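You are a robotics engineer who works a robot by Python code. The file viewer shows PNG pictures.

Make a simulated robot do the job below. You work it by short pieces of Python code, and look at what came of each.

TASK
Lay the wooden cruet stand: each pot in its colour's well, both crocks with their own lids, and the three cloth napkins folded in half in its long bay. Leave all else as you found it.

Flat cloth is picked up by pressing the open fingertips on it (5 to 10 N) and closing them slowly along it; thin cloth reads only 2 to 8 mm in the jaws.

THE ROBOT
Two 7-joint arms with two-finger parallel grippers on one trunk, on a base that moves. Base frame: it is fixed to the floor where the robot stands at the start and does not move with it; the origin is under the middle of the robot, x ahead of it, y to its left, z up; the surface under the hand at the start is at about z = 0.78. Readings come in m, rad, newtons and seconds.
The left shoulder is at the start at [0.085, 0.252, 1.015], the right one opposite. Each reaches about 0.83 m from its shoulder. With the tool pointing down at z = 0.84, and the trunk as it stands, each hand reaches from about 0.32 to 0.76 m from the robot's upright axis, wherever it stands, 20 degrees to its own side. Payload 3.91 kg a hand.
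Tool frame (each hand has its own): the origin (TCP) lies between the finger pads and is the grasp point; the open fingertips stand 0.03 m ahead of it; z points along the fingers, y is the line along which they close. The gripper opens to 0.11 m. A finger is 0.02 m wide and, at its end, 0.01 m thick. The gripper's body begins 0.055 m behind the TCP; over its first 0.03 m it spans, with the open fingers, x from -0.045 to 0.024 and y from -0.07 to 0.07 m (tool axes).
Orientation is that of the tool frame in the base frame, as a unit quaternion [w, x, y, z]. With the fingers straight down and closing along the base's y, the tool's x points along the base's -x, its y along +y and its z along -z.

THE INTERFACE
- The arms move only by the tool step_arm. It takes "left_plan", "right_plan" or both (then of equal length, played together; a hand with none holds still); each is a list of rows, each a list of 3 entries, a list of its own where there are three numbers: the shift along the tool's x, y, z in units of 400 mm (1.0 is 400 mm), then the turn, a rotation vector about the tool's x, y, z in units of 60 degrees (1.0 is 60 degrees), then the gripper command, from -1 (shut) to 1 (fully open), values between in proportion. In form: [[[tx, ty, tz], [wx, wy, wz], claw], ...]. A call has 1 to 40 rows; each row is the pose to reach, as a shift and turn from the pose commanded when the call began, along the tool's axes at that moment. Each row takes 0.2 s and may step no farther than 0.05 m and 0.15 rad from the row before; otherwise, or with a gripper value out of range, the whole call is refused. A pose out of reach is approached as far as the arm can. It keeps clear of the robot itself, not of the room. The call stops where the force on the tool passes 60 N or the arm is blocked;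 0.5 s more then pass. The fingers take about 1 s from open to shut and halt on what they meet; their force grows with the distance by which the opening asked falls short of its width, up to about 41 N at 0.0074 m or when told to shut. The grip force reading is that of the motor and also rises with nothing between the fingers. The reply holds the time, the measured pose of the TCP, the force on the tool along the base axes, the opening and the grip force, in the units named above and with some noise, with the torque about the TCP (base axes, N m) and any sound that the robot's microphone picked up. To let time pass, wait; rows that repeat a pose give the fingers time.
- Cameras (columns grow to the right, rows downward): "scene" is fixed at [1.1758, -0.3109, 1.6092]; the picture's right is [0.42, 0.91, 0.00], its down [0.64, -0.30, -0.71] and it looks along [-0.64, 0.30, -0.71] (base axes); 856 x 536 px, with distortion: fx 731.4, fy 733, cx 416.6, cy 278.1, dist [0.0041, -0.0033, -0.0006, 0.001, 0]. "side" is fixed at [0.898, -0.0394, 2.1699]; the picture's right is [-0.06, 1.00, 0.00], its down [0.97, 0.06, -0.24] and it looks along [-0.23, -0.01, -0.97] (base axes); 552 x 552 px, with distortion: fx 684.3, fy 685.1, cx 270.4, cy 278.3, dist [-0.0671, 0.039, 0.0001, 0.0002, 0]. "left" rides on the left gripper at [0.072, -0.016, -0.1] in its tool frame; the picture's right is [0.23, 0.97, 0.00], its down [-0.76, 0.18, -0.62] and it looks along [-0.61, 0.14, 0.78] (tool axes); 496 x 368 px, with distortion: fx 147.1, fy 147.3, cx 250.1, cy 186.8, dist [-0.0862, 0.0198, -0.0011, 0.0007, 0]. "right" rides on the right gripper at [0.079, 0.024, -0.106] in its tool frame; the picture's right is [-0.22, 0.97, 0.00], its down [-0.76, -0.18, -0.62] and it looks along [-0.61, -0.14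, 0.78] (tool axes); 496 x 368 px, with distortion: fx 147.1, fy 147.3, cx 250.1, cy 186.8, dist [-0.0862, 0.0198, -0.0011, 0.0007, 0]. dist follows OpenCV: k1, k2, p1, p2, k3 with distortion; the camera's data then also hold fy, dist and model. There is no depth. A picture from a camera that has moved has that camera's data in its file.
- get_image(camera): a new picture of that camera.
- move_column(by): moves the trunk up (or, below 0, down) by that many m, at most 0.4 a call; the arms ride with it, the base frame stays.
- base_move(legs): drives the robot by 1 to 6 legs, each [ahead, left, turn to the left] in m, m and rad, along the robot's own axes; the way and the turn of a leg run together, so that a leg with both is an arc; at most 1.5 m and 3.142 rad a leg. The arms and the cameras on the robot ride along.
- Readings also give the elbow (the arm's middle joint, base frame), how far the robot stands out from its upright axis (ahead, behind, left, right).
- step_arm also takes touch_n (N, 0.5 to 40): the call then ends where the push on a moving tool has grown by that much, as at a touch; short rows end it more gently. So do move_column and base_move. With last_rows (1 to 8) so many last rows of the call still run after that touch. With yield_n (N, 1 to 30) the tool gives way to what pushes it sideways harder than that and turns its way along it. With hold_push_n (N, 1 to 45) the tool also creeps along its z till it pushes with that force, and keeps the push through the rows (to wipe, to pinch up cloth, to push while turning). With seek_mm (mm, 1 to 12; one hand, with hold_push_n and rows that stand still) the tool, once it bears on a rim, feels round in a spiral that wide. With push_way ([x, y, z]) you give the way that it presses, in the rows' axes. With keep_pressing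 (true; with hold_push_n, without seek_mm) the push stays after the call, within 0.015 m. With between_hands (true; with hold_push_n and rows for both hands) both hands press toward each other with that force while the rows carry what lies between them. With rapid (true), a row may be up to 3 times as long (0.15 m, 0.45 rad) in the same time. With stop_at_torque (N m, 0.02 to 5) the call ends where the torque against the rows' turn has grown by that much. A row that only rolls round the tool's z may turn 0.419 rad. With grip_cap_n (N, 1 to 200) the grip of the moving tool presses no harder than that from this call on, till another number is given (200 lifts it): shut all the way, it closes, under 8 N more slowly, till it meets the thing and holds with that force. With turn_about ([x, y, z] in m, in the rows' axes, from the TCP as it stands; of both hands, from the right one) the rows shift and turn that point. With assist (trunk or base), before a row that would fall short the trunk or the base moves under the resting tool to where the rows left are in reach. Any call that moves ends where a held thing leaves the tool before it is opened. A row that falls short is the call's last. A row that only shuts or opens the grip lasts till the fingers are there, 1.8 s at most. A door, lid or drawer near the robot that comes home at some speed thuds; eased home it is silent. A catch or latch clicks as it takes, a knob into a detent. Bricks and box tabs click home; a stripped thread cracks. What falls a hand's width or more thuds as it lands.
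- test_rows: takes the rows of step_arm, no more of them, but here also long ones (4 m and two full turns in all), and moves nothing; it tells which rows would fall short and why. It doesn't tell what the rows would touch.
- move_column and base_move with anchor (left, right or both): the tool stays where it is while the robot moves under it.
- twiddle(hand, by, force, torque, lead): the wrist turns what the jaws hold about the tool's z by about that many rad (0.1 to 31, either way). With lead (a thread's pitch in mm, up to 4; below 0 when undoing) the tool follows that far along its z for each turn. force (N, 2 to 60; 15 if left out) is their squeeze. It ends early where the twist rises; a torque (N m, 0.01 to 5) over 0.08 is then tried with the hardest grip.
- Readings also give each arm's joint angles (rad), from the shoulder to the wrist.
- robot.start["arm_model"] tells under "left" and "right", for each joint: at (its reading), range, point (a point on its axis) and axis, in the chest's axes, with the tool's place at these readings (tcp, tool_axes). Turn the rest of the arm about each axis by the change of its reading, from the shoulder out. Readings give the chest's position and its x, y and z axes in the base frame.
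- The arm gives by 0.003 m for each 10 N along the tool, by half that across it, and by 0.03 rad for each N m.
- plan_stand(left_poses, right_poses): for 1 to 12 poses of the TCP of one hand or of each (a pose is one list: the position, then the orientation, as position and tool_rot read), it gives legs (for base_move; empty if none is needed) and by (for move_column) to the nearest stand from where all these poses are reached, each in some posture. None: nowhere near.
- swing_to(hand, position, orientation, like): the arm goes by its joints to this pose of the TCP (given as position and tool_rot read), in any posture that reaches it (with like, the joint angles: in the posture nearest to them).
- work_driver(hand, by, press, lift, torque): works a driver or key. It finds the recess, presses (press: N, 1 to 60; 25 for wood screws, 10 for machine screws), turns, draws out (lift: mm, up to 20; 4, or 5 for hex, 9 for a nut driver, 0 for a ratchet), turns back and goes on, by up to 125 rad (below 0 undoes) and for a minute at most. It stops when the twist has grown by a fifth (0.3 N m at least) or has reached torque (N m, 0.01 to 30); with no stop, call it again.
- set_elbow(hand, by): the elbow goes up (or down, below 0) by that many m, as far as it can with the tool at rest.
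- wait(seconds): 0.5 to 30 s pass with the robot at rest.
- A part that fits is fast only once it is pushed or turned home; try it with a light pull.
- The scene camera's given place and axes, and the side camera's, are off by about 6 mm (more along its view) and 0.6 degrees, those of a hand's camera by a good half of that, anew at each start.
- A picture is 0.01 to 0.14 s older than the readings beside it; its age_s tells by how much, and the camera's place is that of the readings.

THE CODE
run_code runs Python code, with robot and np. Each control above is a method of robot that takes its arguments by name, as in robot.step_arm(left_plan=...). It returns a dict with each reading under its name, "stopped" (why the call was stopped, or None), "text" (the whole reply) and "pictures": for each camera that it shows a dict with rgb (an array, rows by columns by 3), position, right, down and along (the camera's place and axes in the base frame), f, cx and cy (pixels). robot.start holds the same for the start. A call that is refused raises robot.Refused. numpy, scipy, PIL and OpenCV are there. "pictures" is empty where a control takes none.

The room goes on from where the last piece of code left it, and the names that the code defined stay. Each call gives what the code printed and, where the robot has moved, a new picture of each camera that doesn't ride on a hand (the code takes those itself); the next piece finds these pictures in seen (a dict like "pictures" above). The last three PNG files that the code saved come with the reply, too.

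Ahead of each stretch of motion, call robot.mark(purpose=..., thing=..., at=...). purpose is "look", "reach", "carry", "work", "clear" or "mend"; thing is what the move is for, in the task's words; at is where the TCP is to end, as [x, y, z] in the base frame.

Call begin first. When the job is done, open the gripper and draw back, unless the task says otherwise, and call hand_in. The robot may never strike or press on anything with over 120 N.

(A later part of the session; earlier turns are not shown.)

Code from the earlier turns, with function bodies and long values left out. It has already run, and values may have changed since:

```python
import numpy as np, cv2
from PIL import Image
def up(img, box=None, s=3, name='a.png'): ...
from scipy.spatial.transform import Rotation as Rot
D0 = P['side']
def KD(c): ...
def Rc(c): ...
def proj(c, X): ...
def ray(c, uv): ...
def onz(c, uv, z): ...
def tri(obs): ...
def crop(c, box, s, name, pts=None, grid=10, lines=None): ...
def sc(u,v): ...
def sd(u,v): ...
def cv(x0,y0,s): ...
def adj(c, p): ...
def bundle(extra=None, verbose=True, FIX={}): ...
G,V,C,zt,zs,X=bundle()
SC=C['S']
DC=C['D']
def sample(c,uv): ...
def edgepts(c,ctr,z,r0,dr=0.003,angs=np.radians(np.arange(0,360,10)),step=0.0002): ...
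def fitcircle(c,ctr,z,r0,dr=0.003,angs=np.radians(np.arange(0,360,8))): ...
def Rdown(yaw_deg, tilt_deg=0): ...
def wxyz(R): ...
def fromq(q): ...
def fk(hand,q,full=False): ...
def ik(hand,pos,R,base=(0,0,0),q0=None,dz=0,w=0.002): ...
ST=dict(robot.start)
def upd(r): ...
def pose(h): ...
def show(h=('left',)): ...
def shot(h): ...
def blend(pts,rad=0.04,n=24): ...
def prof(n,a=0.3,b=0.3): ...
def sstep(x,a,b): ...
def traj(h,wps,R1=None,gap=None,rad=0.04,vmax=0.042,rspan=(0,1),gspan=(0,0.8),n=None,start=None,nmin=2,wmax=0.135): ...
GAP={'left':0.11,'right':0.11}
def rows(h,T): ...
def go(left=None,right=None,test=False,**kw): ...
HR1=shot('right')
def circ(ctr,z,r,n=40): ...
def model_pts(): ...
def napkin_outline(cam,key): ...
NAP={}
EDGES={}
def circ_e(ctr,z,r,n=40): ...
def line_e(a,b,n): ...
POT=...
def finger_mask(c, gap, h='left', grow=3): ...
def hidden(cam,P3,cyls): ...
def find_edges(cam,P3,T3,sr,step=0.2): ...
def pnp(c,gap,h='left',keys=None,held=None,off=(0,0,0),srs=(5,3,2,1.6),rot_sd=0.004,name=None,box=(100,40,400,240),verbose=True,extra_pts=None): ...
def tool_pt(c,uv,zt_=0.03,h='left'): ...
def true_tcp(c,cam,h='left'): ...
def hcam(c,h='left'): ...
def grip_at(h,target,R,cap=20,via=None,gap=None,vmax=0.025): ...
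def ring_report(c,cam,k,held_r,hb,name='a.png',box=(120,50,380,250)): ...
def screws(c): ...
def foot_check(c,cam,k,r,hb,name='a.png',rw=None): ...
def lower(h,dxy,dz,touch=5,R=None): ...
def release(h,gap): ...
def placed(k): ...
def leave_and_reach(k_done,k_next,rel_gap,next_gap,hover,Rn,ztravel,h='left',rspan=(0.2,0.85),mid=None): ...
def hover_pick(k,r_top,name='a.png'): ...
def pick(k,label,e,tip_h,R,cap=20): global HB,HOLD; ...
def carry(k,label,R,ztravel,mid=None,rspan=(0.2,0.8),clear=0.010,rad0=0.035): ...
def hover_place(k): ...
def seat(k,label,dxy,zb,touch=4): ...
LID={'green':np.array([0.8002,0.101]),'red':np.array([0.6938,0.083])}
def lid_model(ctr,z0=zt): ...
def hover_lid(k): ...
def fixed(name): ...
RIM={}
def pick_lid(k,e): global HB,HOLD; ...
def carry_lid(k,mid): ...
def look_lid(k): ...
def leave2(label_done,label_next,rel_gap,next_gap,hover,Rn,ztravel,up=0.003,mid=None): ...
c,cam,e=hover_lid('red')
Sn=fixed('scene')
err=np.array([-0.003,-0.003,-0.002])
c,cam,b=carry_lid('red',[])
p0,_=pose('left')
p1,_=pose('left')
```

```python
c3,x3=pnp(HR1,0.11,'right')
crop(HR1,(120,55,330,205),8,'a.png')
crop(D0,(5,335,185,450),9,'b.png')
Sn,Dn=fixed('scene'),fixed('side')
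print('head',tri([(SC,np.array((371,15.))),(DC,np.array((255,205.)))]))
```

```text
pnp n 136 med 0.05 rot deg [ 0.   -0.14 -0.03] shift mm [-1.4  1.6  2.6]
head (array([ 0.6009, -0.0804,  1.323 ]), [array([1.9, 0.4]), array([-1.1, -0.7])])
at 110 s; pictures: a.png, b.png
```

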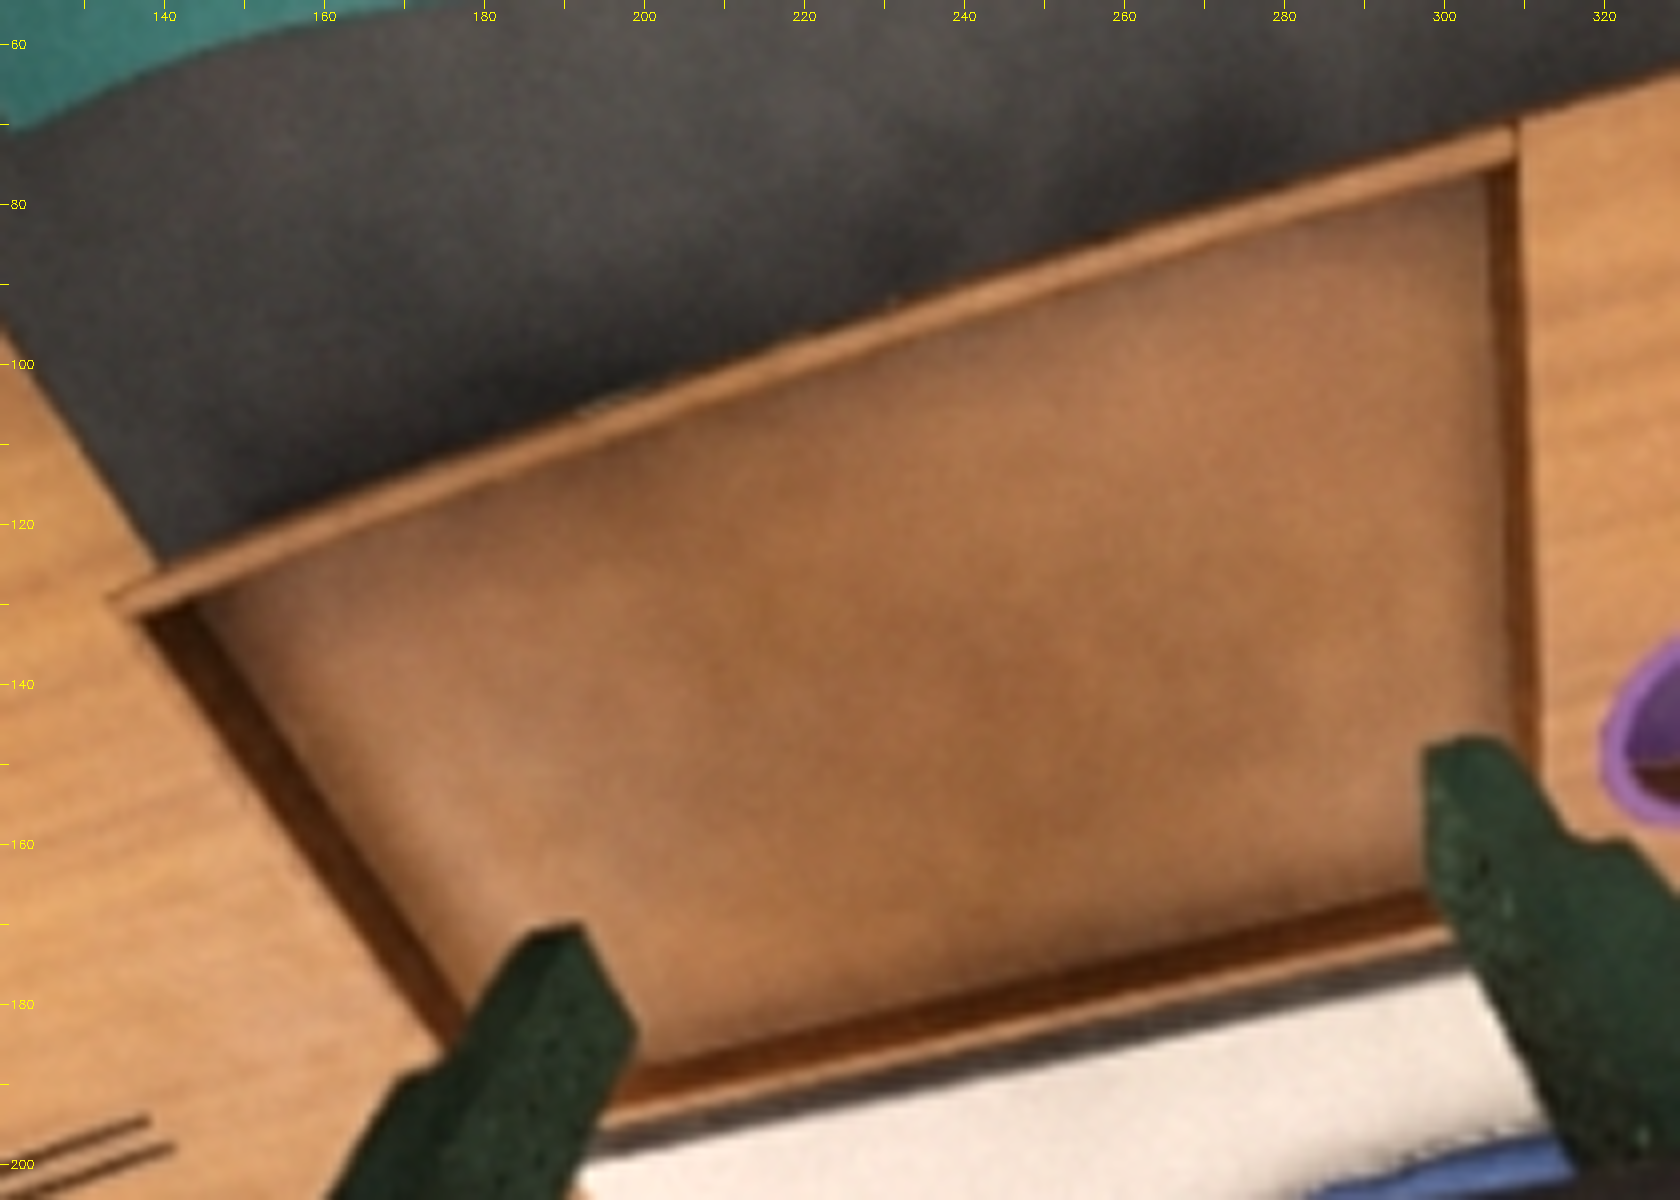

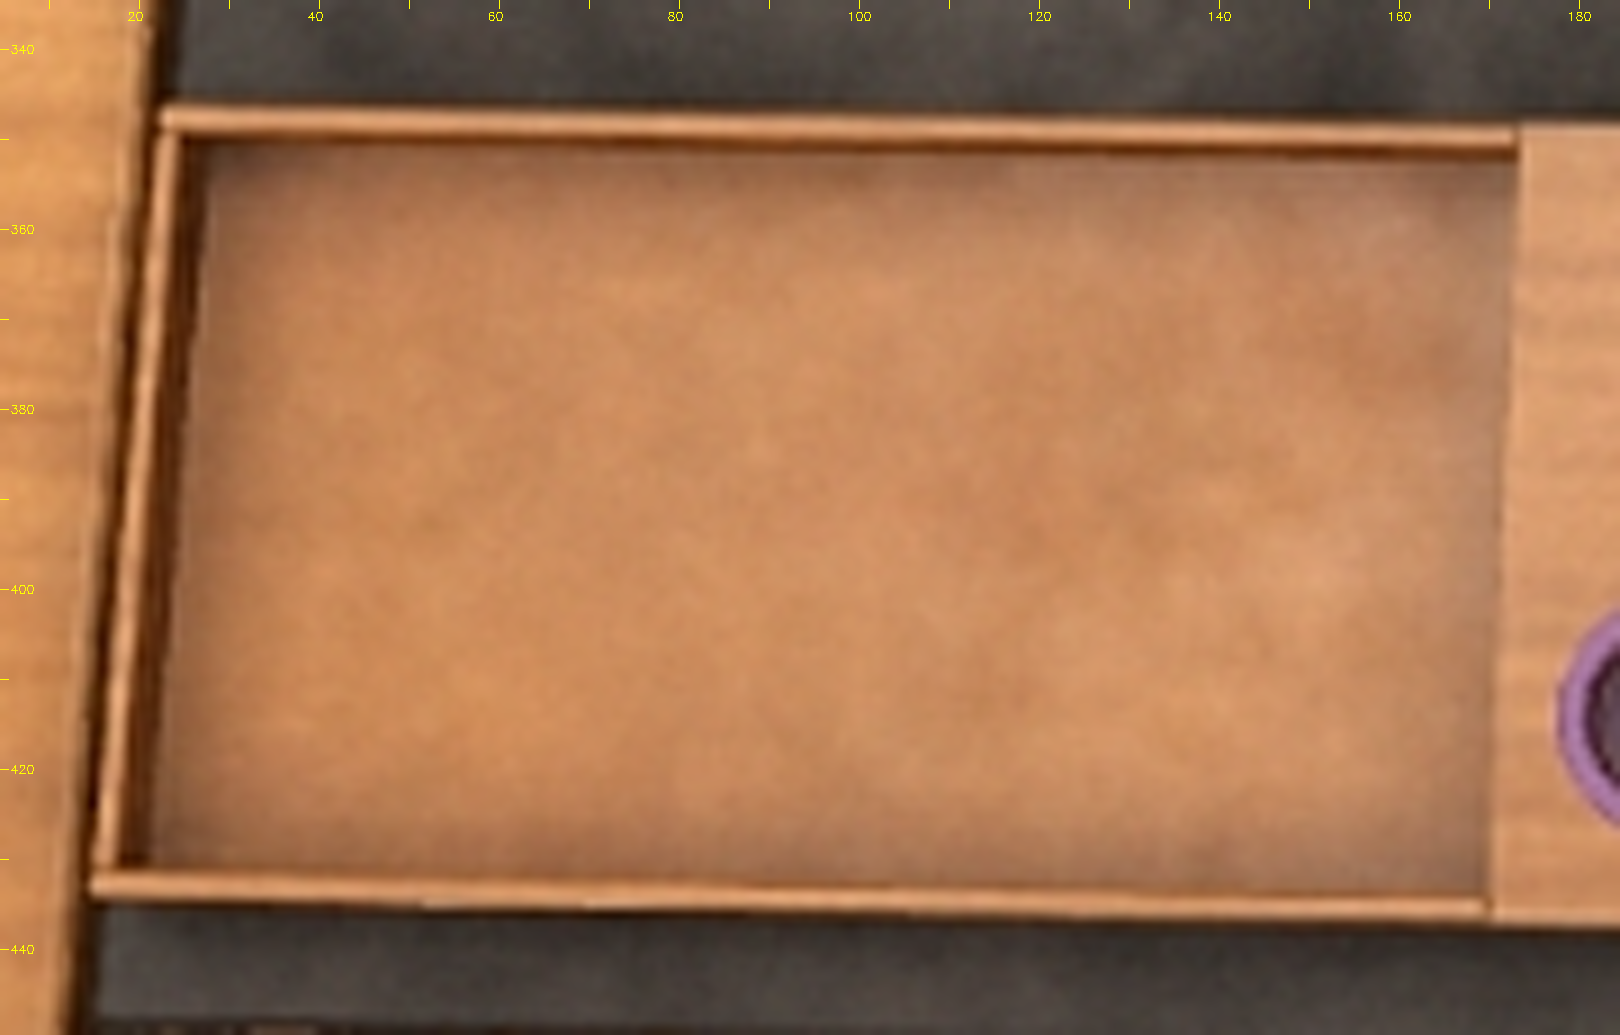

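```python
ra=cv(120,55,8); db=cv(5,335,9)
print('near right outer top',tri([(c3,np.array(ra(108,599))),(DC,np.array(db(163,104)))]))
print('near right inner top',tri([(c3,np.array(ra(140,622))),(DC,np.array(db(183,133)))]))
print('near right floor',tri([(c3,np.array(ra(190,602))),(DC,np.array(db(210,146)))]))
print('near left outer top',tri([(c3,np.array(ra(1513,124))),(DC,np.array(db(1518,123)))]))
for z in (0.811,):
    BAY=onz(DC,[db(183,133),db(1518,146),db(1490,897),db(116,869)],z); print(BAY)
print(np.linalg.norm(BAY[0]-BAY[1]),np.linalg.norm(BAY[1]-BAY[2]),np.linalg.norm(BAY[2]-BAY[3]),np.linalg.norm(BAY[3]-BAY[0]))
BC=BAY.mean(0); v_=(BAY[1]+BAY[2]-BAY[0]-BAY[3]); BANG=np.degrees(np.arctan2(-v_[0],v_[1])); print(BC,BANG)
for z in (0.788,0.790,0.793): print(z,'floor line far',onz(c3,[ra(700,1057),ra(1400,892)],z),'top',onz(c3,[ra(700,1094),ra(1400,934)],0.811))
NC={}
for k in NAP:
    o=NAP[k]; near,left,far,right=[np.nanmean(e_,0) for e_ in o]
    cs=[X[k+'_'+s][:2] for s in('nr','nl','fl','fr')]
    ctr=np.mean(cs,0); v_=cs[1]+cs[2]-cs[0]-cs[3]; u_=cs[2]+cs[3]-cs[0]-cs[1]
    print(k,'corner centre',ctr,'edge centre',(near+far)/2,(left+right)/2,'ang',np.degrees(np.arctan2(-v_[0],v_[1])),np.degrees(np.arctan2(u_[1],u_[0])),np.linalg.norm(v_)/2,np.linalg.norm(u_)/2)
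    NC[k]=(np.array([(ctr[0]+(near[0]+far[0])/2)/2,ctr[1]]),np.degrees(np.arctan2(-v_[0],v_[1])))
def Rcl(h,ang,tilt=0):
    return Rot.from_euler('z',ang,degrees=True)*Rdown(-90 if h=='left' else 90,tilt)
def two(ctr,ang,ztip,tilt=0,half=0.09):
    # ctr: midpoint of the two fingertip centres
    out={}
    for h,s in(('left',1),('right',-1)):
        R=Rcl(h,ang,tilt); v=Rot.from_euler('z',ang,degrees=True).apply([0,s*half,0])
        out[h]=(np.r_[ctr[:2],ztip]+v-R.apply([0,0,0.03]),R)
    return out
QN={'left':np.array([2.2,0.6,-1.5,2.0,1.6,-1.65,-0.3]),'right':np.array([2.2,0.6,-1.5,2.0,1.6,-1.65,-0.3])}
def chk(name,base,PP):
    for h in PP:
        q,e_,pts=ik(h,*PP[h],base=base,q0=QN[h]); print(name,h,q.round(2),round(e_,4),'elbow',(pts[3]-[base[0],base[1],0]).round(2),'wrist',(pts[5]-[base[0],base[1],0]).round(2))
for base in [(0.13,-0.27,0)]:
    for k in('beige','teal'):
        chk(k,base,two(*NC[k],zt)); chk(k+' up',base,two(*NC[k],0.94,25))
    chk('bay far',base,two(BC+[0.07,0,0],BANG,0.92,45)); chk('bay near',base,two(BC+[-0.04,0,0],BANG,0.805,45))
chk('red',(0.13,0.05,0),two(*NC['red'],zt))
```

```text
near right outer top (array([ 0.7457, -0.5503,  0.8123]), [array([-0.1, -0.1]), array([0. , 0.1])])
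near right inner top (array([ 0.752, -0.544,  0.815]), [array([-0., -0.]), array([0., 0.])])
near right floor (array([ 0.753 , -0.5437,  0.7974]), [array([-0.2, -0.1]), array([0.1, 0.2])])
near left outer top (array([ 0.7321, -0.2464,  0.8113]), [array([ 0. , -0.1]), array([-0. ,  0.1])])
[[ 0.7515 -0.5455  0.811 ]
 [ 0.737  -0.246   0.811 ]
 [ 0.8999 -0.2383  0.811 ]
 [ 0.9125 -0.5391  0.811 ]]
0.29986006184053543 0.16308118102349772 0.3011226305151168 0.16110883836284887
[ 0.8252 -0.3922  0.811 ] 2.5835910833111893
0.788 floor line far [[ 0.915  -0.4826  0.788 ]
 [ 0.9043 -0.27    0.788 ]] top [[ 0.9119 -0.4757  0.811 ]
 [ 0.9021 -0.2755  0.811 ]]
0.79 floor line far [[ 0.9136 -0.4815  0.79  ]
 [ 0.903  -0.2704  0.79  ]] top [[ 0.9119 -0.4757  0.811 ]
 [ 0.9021 -0.2755  0.811 ]]
0.793 floor line far [[ 0.9115 -0.4799  0.793 ]
 [ 0.901  -0.2711  0.793 ]] top [[ 0.9119 -0.4757  0.811 ]
 [ 0.9021 -0.2755  0.811 ]]
teal corner centre [ 0.5347 -0.4095] edge centre [ 0.5384 -0.4094] [ 0.5347 -0.4126] ang 1.3148056979807325 0.7702430132354039 0.2492870736796826 0.25145006097295314
beige corner centre [ 0.5221 -0.121 ] edge centre [ 0.5255 -0.1209] [ 0.5222 -0.1241] ang 1.7532368911448832 0.8036144893959922 0.2488163639325226 0.2519141002609058
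red corner centre [0.509  0.1682] edge centre [0.5133 0.1683] [0.5091 0.165 ] ang 1.6034553020670914 0.8065093943768531 0.2497281817566156 0.2516488268506966
beige left [ 2.11  1.05 -1.55  2.34  1.52 -1.57 -0.25] 0.0 elbow [0.28 0.53 1.  ] wrist [0.39 0.24 1.  ]
beige right [ 2.12  0.08 -1.56  1.82  1.52 -1.59  0.14] 0.0 elbow [ 0.42 -0.25  1.  ] wrist [0.4  0.06 1.  ]
beige up left [ 2.45  1.07 -1.29  2.49  1.66 -1.73 -0.12] 0.0107 elbow [0.26 0.53 1.07] wrist [0.31 0.24 1.15]
beige up right [ 2.49  0.04 -1.41  2.    1.51 -1.75  0.34] 0.0 elbow [ 0.4  -0.24  1.12] wrist [0.3  0.06 1.14]
teal left [ 2.12  0.11 -1.56  1.82  1.52 -1.59  0.17] 0.0 elbow [0.42 0.26 1.  ] wrist [ 0.4  -0.05  1.  ]
teal right [ 2.12  0.99 -1.54  2.27  1.53 -1.57 -0.32] 0.0 elbow [ 0.29 -0.51  1.  ] wrist [ 0.41 -0.23  1.  ]
teal up left [ 2.49  0.06 -1.42  1.99  1.52 -1.77  0.37] 0.0 elbow [0.4  0.24 1.12] wrist [ 0.31 -0.05  1.14]
teal up right [ 2.41  1.06 -1.28  2.49  1.6  -1.71 -0.17] 0.0 elbow [ 0.27 -0.53  1.07] wrist [ 0.32 -0.23  1.14]
bay far left [ 2.35 -0.07 -1.69  0.93  1.08 -1.2  -0.41] 0.0001 elbow [0.41 0.2  1.07] wrist [ 0.61 -0.04  1.08]
bay far right [ 2.29  0.59 -1.56  1.37  1.08 -1.09 -0.72] 0.0 elbow [ 0.38 -0.41  1.05] wrist [ 0.61 -0.22  1.08]
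bay near left [ 2.17  0.1  -1.72  1.52  0.77 -1.39  0.03] 0.0 elbow [0.42 0.26 1.01] wrist [ 0.5  -0.04  0.96]
bay near right [ 2.07  0.82 -1.59  1.89  0.73 -1.14 -0.35] 0.0 elbow [ 0.33 -0.47  0.99] wrist [ 0.5  -0.22  0.96]
red left [ 2.11  0.96 -1.55  2.37  1.52 -1.58 -0.13] 0.0 elbow [0.3  0.51 1.  ] wrist [0.38 0.21 1.  ]
red right [ 2.12  0.17 -1.56  1.95  1.52 -1.6   0.18] 0.0 elbow [ 0.42 -0.28  1.  ] wrist [0.38 0.03 1.  ]
at 110 s; pictures: none, as the robot has not moved
```

```python
print('cabinet foot',onz(SC,[(780,293),(650,182)],0.0))
POT['red'][2]=0.06
p0,R0=pose('left')
robot.mark(purpose='clear',thing='red lid',at=[p0[0]-0.01,p0[1]+0.01,0.93])
T=[(p0,R0,0.03)]
go(T)
T=traj('left',[p0+[0,0,0.025],np.r_[p0[:2]+[-0.012,0.012],0.93]],gap=0.04,rad=0.015,vmax=0.02)
go(T)
robot.mark(purpose='reach',thing='red napkin',at=[0.648,0.25,0.93])
r=upd(robot.base_move(legs=[[-0.112,0.253,0.0]])); show(('left','right')); print(ST['robot x, y, heading'])
PP=two(*NC['red'],zt+0.025)
TR=traj('right',[PP['right'][0]+[0,0,0.085],PP['right'][0]],PP['right'][1],gap=0.056,rad=0.07,rspan=(0,0.9))
TL=traj('left',[PP['left'][0]+[0,0,0.06],PP['left'][0]],PP['left'][1],gap=0.056,rad=0.05,rspan=(0,0.9),n=len(TR))
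print(len(TR)); go(TL,TR,test=True)
```

```text
cabinet foot [[ 0.2448  1.3512  0.    ]
 [-0.3696  1.3396  0.    ]]
t 110.5 stopped: None
  left [ 0.7719 -0.013   0.8871] z [ 0.002 -0.004 -1.   ] yaw 0.2 F [0.8, -0.3, -0.1] T [0.04, 0.11, 0.01] gap 0.0304 grip 0.2 q [ 2.24  0.64 -1.48  1.71  1.64 -1.69  1.08]
t 111.7 stopped: None
  left [ 0.7597 -0.0005  0.93  ] z [ 0.002 -0.004 -1.   ] yaw 0.2 F [0.7, -0.2, -0.1] T [0.03, 0.09, -0.01] gap 0.0395 grip 0.1 q [ 2.29  0.68 -1.43  1.74  1.7  -1.77  1.09]
t 114.9 stopped: None
  left [0.6473 0.2534 0.9299] z [ 0.002 -0.004 -1.   ] yaw 0.3 F [0.1, -0.1, 0.0] T [0.0, 0.02, 0.0] gap 0.0395 grip 0.0 q [ 2.29  0.68 -1.43  1.74  1.7  -1.77  1.08]
  right [ 0.5177 -0.276   0.954 ] z [-0.002  0.    -1.   ] yaw -0.0 F [-0.6, -0.1, -0.4] T [0.01, -0.07, 0.0] gap 0.11 grip 0.0 q [ 2.4   1.28 -1.39  2.17  1.85 -1.85  0.94]
[0.1229, 0.0685, -0.002]
20
TEST every row is in reach
at 115 s; pictures: scene, side
```

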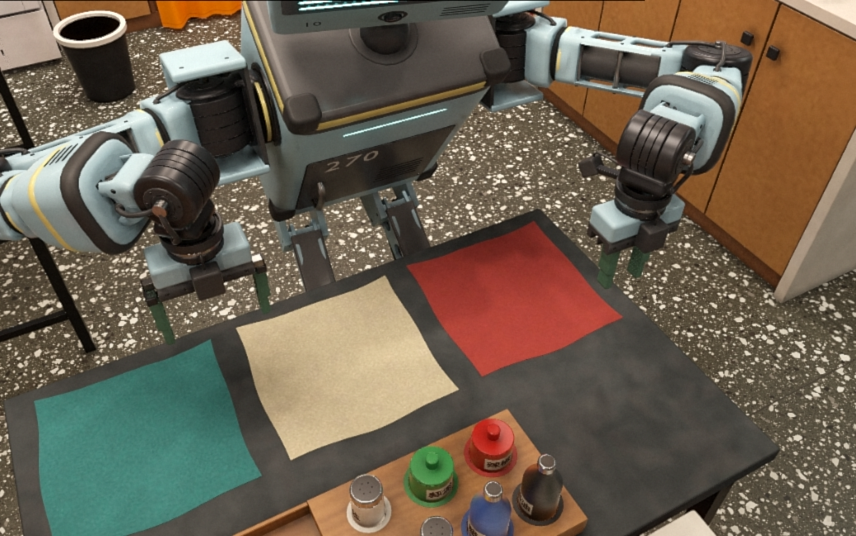

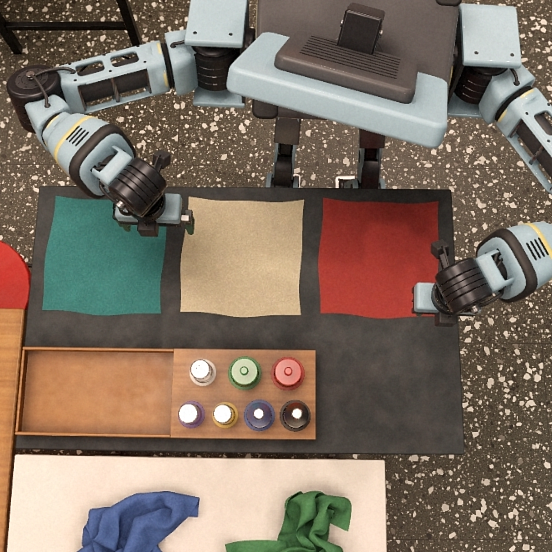

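```python
robot.mark(purpose='reach',thing='red napkin',at=PP['left'][0].tolist())
go(TL,TR)
ERR={}
def hover_nap(keys=None):
    ims=[]
    for h in('left','right'):
        c=shot(h); cam,x=pnp(c,ST[h+'_finger_gap'],h,keys=keys,off=ERR.get(h,(-0.002,-0.003,-0.0015) if h=='left' else (0,0.001,0.002)),srs=(7,4,2.5,1.8))
        pt,Rt=true_tcp(c,cam,h); ERR[h]=pt-c['tcp']; print(h,'true',pt,'err',ERR[h],'z',Rt.as_matrix()[:,2].round(3))
        P3=np.vstack([EDGES[k][0] for k in (keys or EDGES)]); P3=P3[(P3-cam['position'])@cam['along']>0.05]
        ims.append(crop(c,(0,0,496,250),3,None,proj(cam,P3),grid=20))
    Image.fromarray(np.vstack(ims)).save('a.png')
hover_nap(['nap_red','nap_beige'])
```

```text
t 119.3 stopped: None
  left [0.5089 0.2585 0.8365] z [-0.004  0.001 -1.   ] yaw -88.2 F [-0.8, -0.8, -0.5] T [0.09, -0.11, 0.0] gap 0.0556 grip 0.0 q [ 2.07  0.88 -1.42  2.31  1.57 -1.67 -0.11]
  right [0.5137 0.0781 0.8366] z [ 0.003  0.003 -1.   ] yaw 91.6 F [-0.6, 0.2, 0.1] T [-0.14, 0.0, 0.07] gap 0.0559 grip 0.2 q [ 2.17  0.23 -1.54  1.96  1.57 -1.6   0.14]
pnp n 47 med 0.21 rot deg [ 0.02  0.03 -0.08] shift mm [-2.9 -4.1  0.2]
left true [0.506  0.2544 0.8367] err [-0.0029 -0.0041  0.0002] z [-0.004  0.001 -1.   ]
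pnp n 72 med 0.22 rot deg [-0.38 -0.05  0.06] shift mm [-0.3  1.8  3.7]
right true [0.5131 0.0792 0.8398] err [-0.0006  0.0011  0.0032] z [ 0.002 -0.004 -1.   ]
at 119 s; pictures: scene, side, a.png
```

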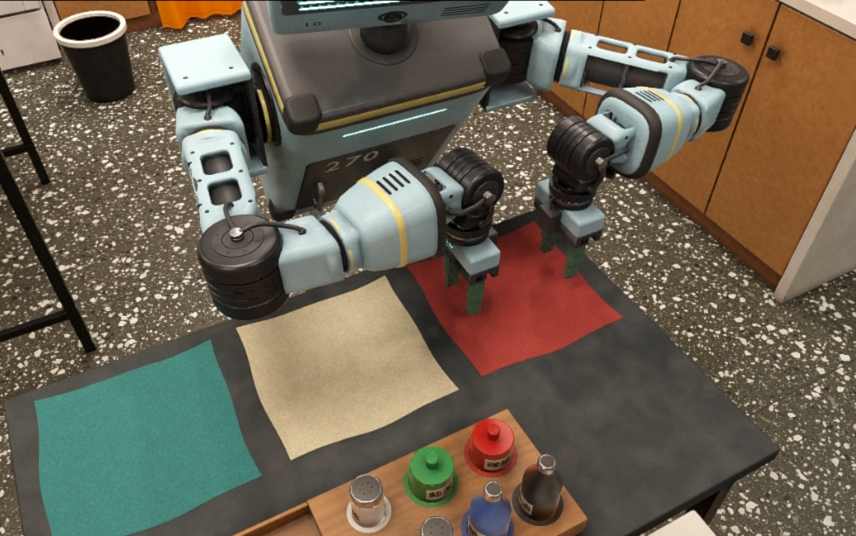

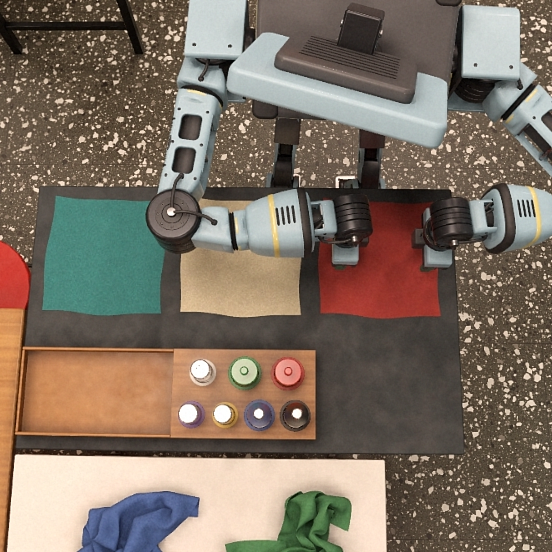

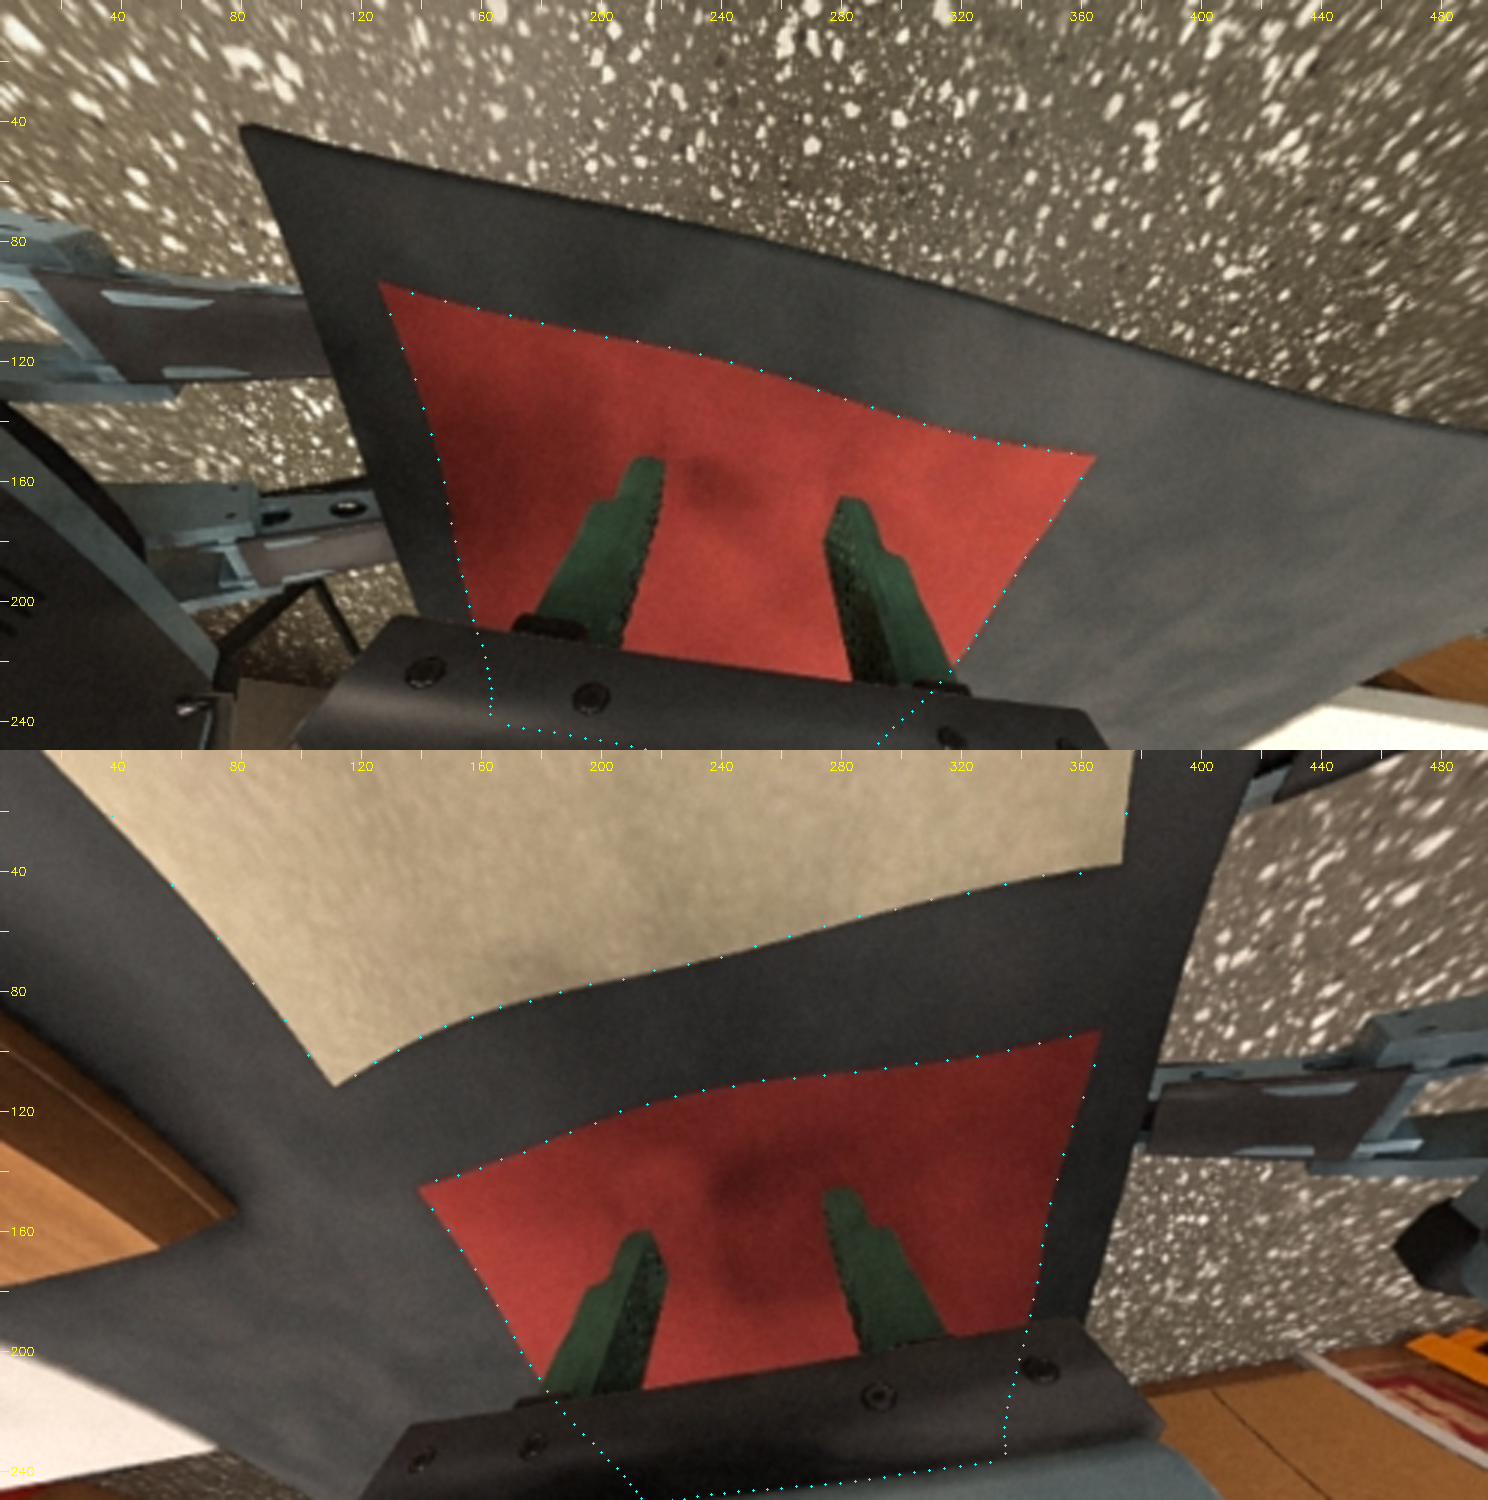

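```python
def pinch(k,force=7):
    PP=two(*NC[k],zt+0.002)
    robot.mark(purpose='reach',thing=k+' napkin',at=(PP['left'][0]-ERR['left']).tolist())
    T={h:traj(h,[PP[h][0]-ERR[h]+[0,0,0.008],PP[h][0]-ERR[h]],PP[h][1],n=4,rad=0.008) for h in PP}
    go(T['left'],T['right'],grip_cap_n=200)
    robot.mark(purpose='work',thing=k+' napkin',at=(PP['left'][0]-ERR['left']-[0,0,0.002]).tolist())
    T={}
    for h in PP:
        p,R=pose(h); g=GAP[h]
        T[h]=[(p,R,g)]*5+[(p,R,x) for x in np.linspace(g,0,13)[1:]]+[(p,R,0.0)]*2
    return go(T['left'],T['right'],hold_push_n=force)
def both_pics(name='a.png',box=(60,40,440,250),s=4):
    ims=[crop(shot(h),box,s,None,grid=20) for h in('left','right')]
    Image.fromarray(np.vstack(ims)).save(name)
r=pinch('red')
both_pics()
crop(fixed('scene'),(380,190,660,400),5,'b.png')
```

```text
t 120.4 stopped: None
  left [0.5113 0.2621 0.8134] z [ 0.006 -0.003 -1.   ] yaw -88.7 F [-0.6, -0.6, -0.1] T [0.07, -0.09, -0.01] gap 0.0556 grip 0.1 q [ 2.03  0.9  -1.47  2.31  1.49 -1.62 -0.14]
  right [0.514  0.0772 0.8106] z [-0.001 -0.004 -1.   ] yaw 91.6 F [-1.0, -0.2, -0.2] T [-0.09, -0.05, 0.08] gap 0.0559 grip 0.1 q [ 2.13  0.22 -1.58  1.96  1.52 -1.57  0.13]
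t 126.8 stopped: None
  left [0.5106 0.2616 0.8128] z [ 0.01  -0.001 -1.   ] yaw -88.5 F [-1.9, -0.8, 6.6] T [0.12, -0.03, 0.06] gap 0.0018 grip 40.7 q [ 2.03  0.9  -1.47  2.32  1.49 -1.62 -0.13]
  right [0.5135 0.0774 0.8084] z [-0.003 -0.    -1.   ] yaw 91.6 F [-2.0, 0.4, 6.6] T [-0.14, 0.04, 0.04] gap 0.0018 grip 41.4 q [ 2.12  0.23 -1.58  1.96  1.52 -1.57  0.13]
at 127 s; pictures: scene, side, a.png, b.png
```

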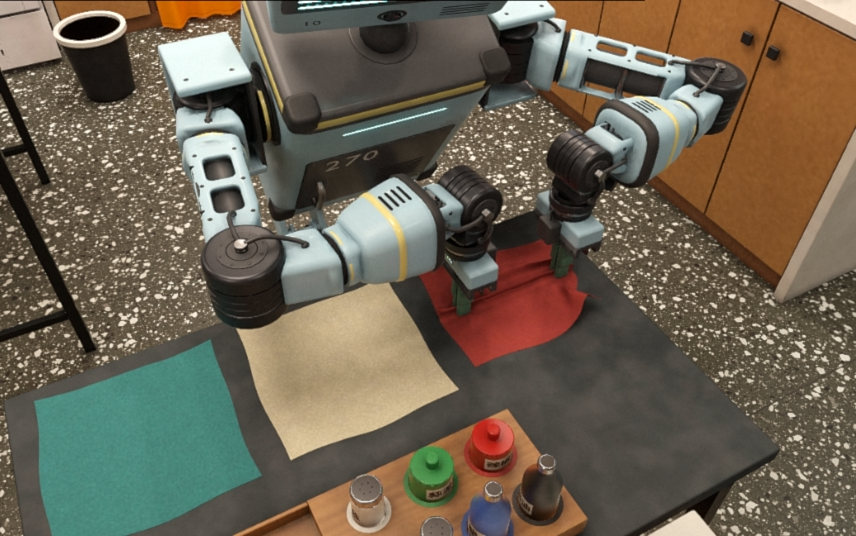

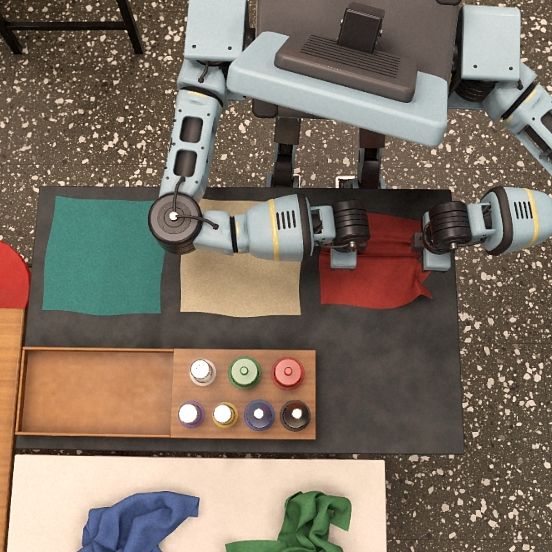

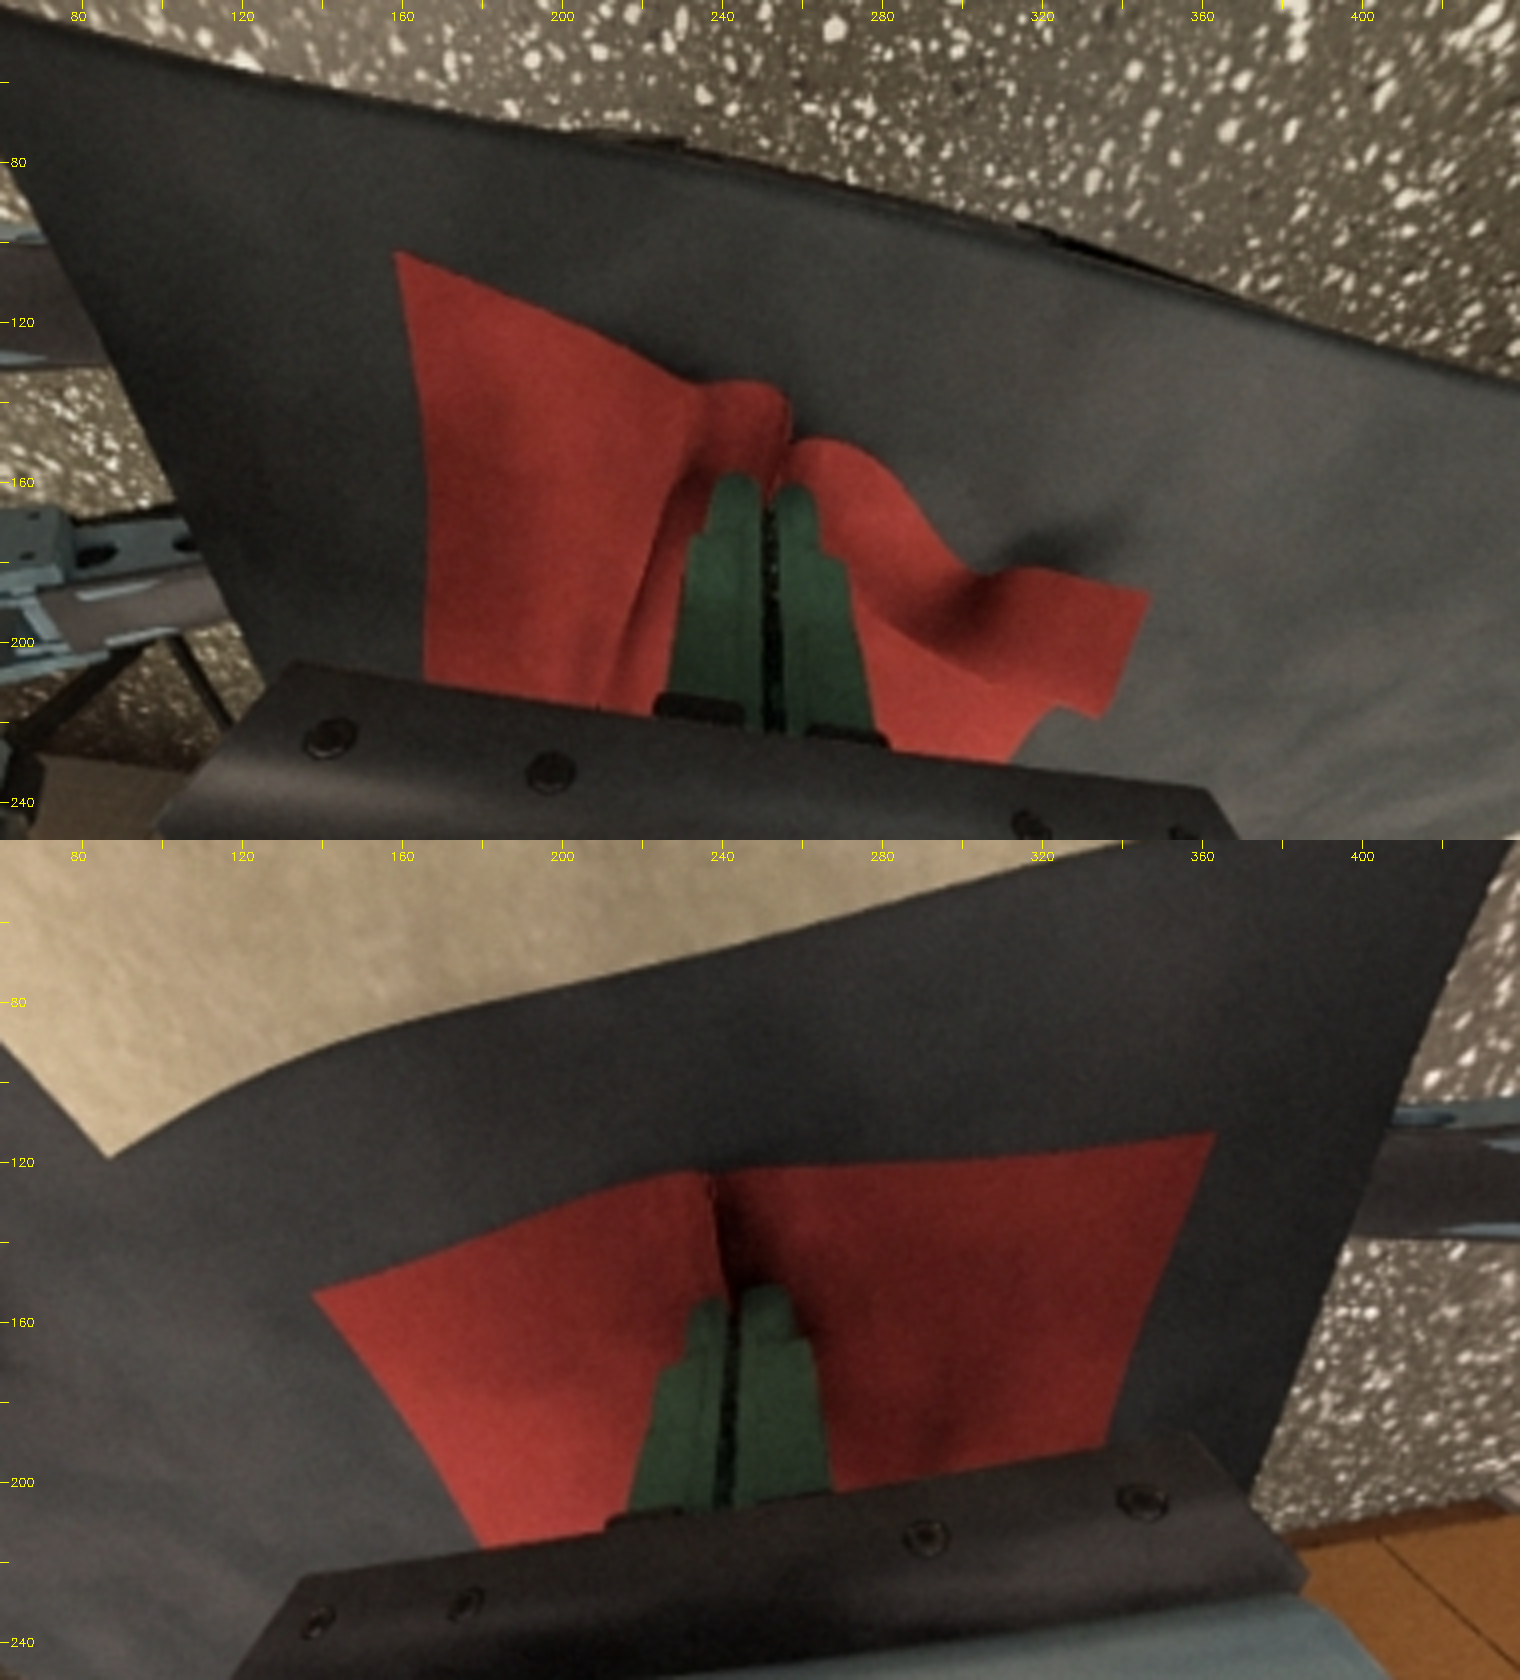

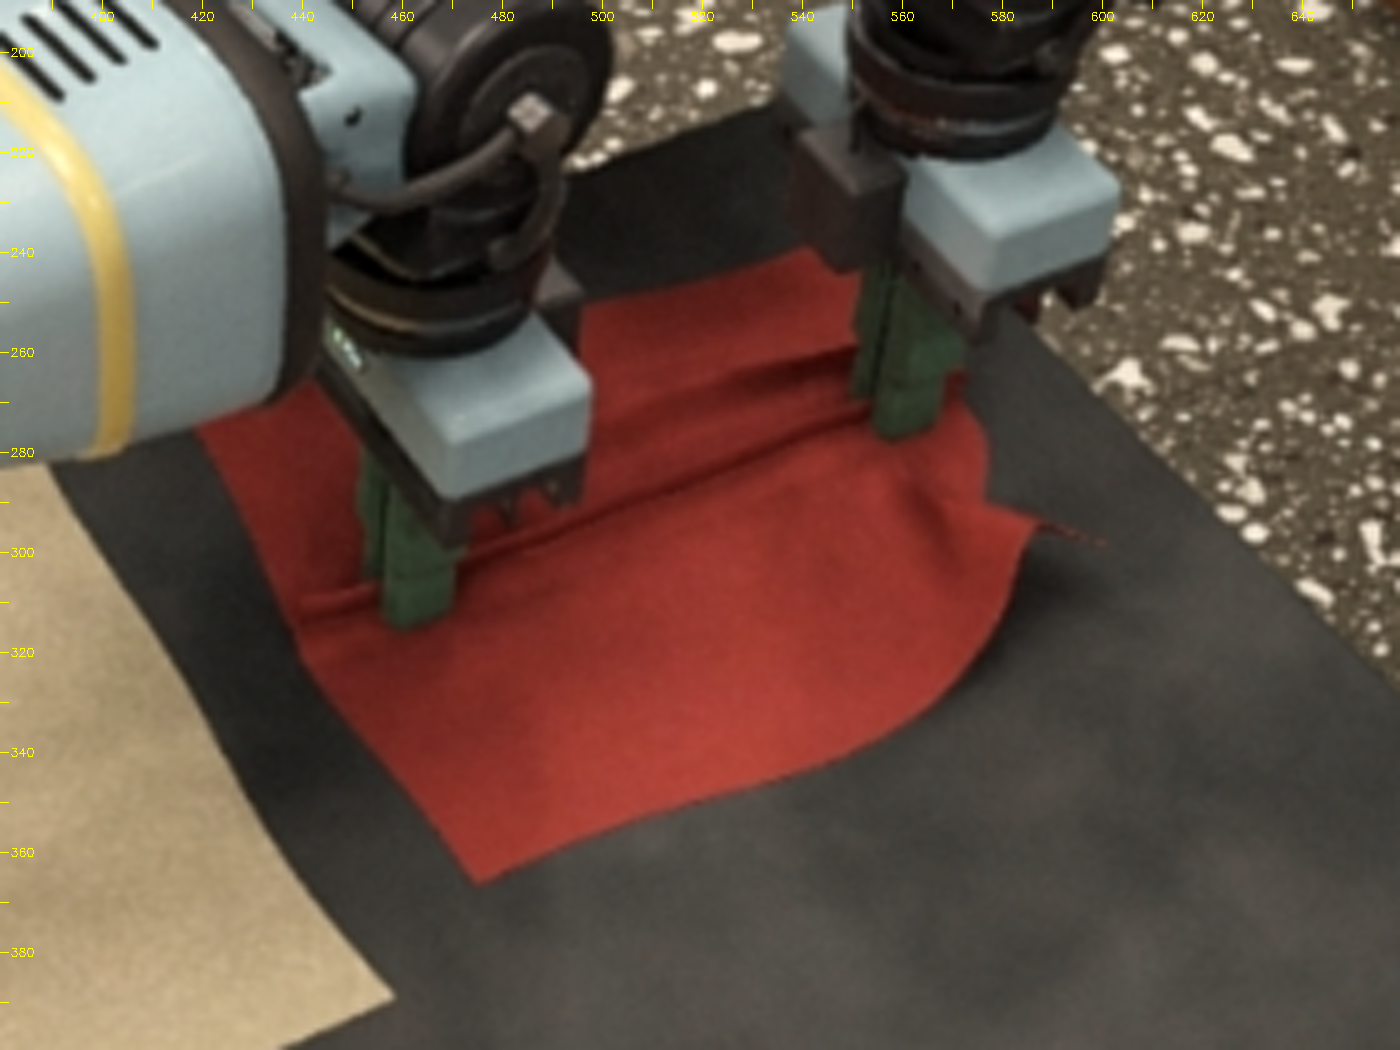

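```python
TW={}
def tw_init(k):
    PP=two(*NC[k],zt)
    TW['off']={h:pose(h)[0]-PP[h][0] for h in PP}
    TW['ang']=NC[k][1]; TW['tilt']=0.0; TW['half']=0.09
    print('offsets',TW['off'])
def tw_now():
    tips={h:pose(h)[0]-TW['off'][h]+pose(h)[1].apply([0,0,0.03]) for h in('left','right')}
    d=tips['left']-tips['right']
    return (tips['left']+tips['right'])/2,np.degrees(np.arctan2(-d[0],d[1])),np.linalg.norm(d)/2
def tw_traj(wps,ang=None,tilt=None,half=None,gap=None,rad=0.04,vmax=0.03,tspan=(0,1),aspan=(0,1),n=None,gspan=(0,1),ab=(0.3,0.3)):
    c0,a0,h0=tw_now(); t0=TW['tilt']
    ang=a0 if ang is None else ang; tilt=t0 if tilt is None else tilt; half=TW['half'] if half is None else half
    poly=blend([c0]+[np.array(w,float) for w in wps],rad); s=np.r_[0,np.cumsum(np.linalg.norm(np.diff(poly,axis=0),axis=1))]
    for m in ([n] if n else range(3,41)):
        f=prof(m,*ab); tt=np.arange(1,m+1)/m; ft=sstep(tt,*tspan)
        if np.max(np.diff(np.r_[0,f]))*s[-1]<=vmax and np.max(np.diff(np.r_[0,ft]))*abs(tilt-t0)<=7: break
    fa=sstep(tt,*aspan); fg=sstep(tt,*gspan)
    T={'left':[],'right':[]}
    for i in range(m):
        c_=np.array([np.interp(f[i]*s[-1],s,poly[:,k]) for k in range(3)])
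        PP=two(c_,a0+(ang-a0)*fa[i],c_[2],t0+(tilt-t0)*ft[i],h0+(half-h0)*fa[i])
        for h in T: T[h].append((PP[h][0]+TW['off'][h],PP[h][1],GAP[h] if gap is None else GAP[h]+(gap-GAP[h])*fg[i]))
    return T,dict(ang=ang,tilt=tilt,half=half)
def tw_go(TT,**kw):
    T,new=TT
    r=go(T['left'],T['right'],test=True); assert 'every row' in r['text']
    r=go(T['left'],T['right'],**kw); TW.update(new); print('now',tw_now()); return r
tw_init('red')
c0,_,_=tw_now()
robot.mark(purpose='work',thing='red napkin',at=[0.555,0.26,0.975])
tw_go(tw_traj([c0+[0,0,0.09],c0+[0.06,0,0.168]],tilt=15,tspan=(0.4,1),vmax=0.022,rad=0.05))
both_pics()
crop(fixed('scene'),(400,170,680,400),5,'b.png')
```

```text
offsets {'left': array([0.002 , 0.0034, 0.0012]), 'right': array([-0.0002, -0.0008, -0.0032])}
TEST every row is in reach
t 129.5 stopped: None
  left [0.5648 0.2613 0.9765] z [ 0.254  0.007 -0.967] yaw -88.6 F [-0.4, -2.5, -0.5] T [0.09, -0.03, 0.03] gap 0.0018 grip 41.7 q [ 2.33  0.83 -1.26  2.18  1.65 -1.81 -0.19]
  right [0.5666 0.0775 0.9721] z [ 0.261  0.003 -0.965] yaw 91.4 F [-0.8, 1.1, -0.4] T [-0.02, -0.01, 0.08] gap 0.0018 grip 40.7 q [ 2.41  0.22 -1.39  1.86  1.59 -1.74  0.05]
now (array([0.5725, 0.1683, 0.9463]), np.float64(1.3222852676776384), np.float64(0.08984769147263133))
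at 131 s; pictures: scene, side, a.png, b.png
```

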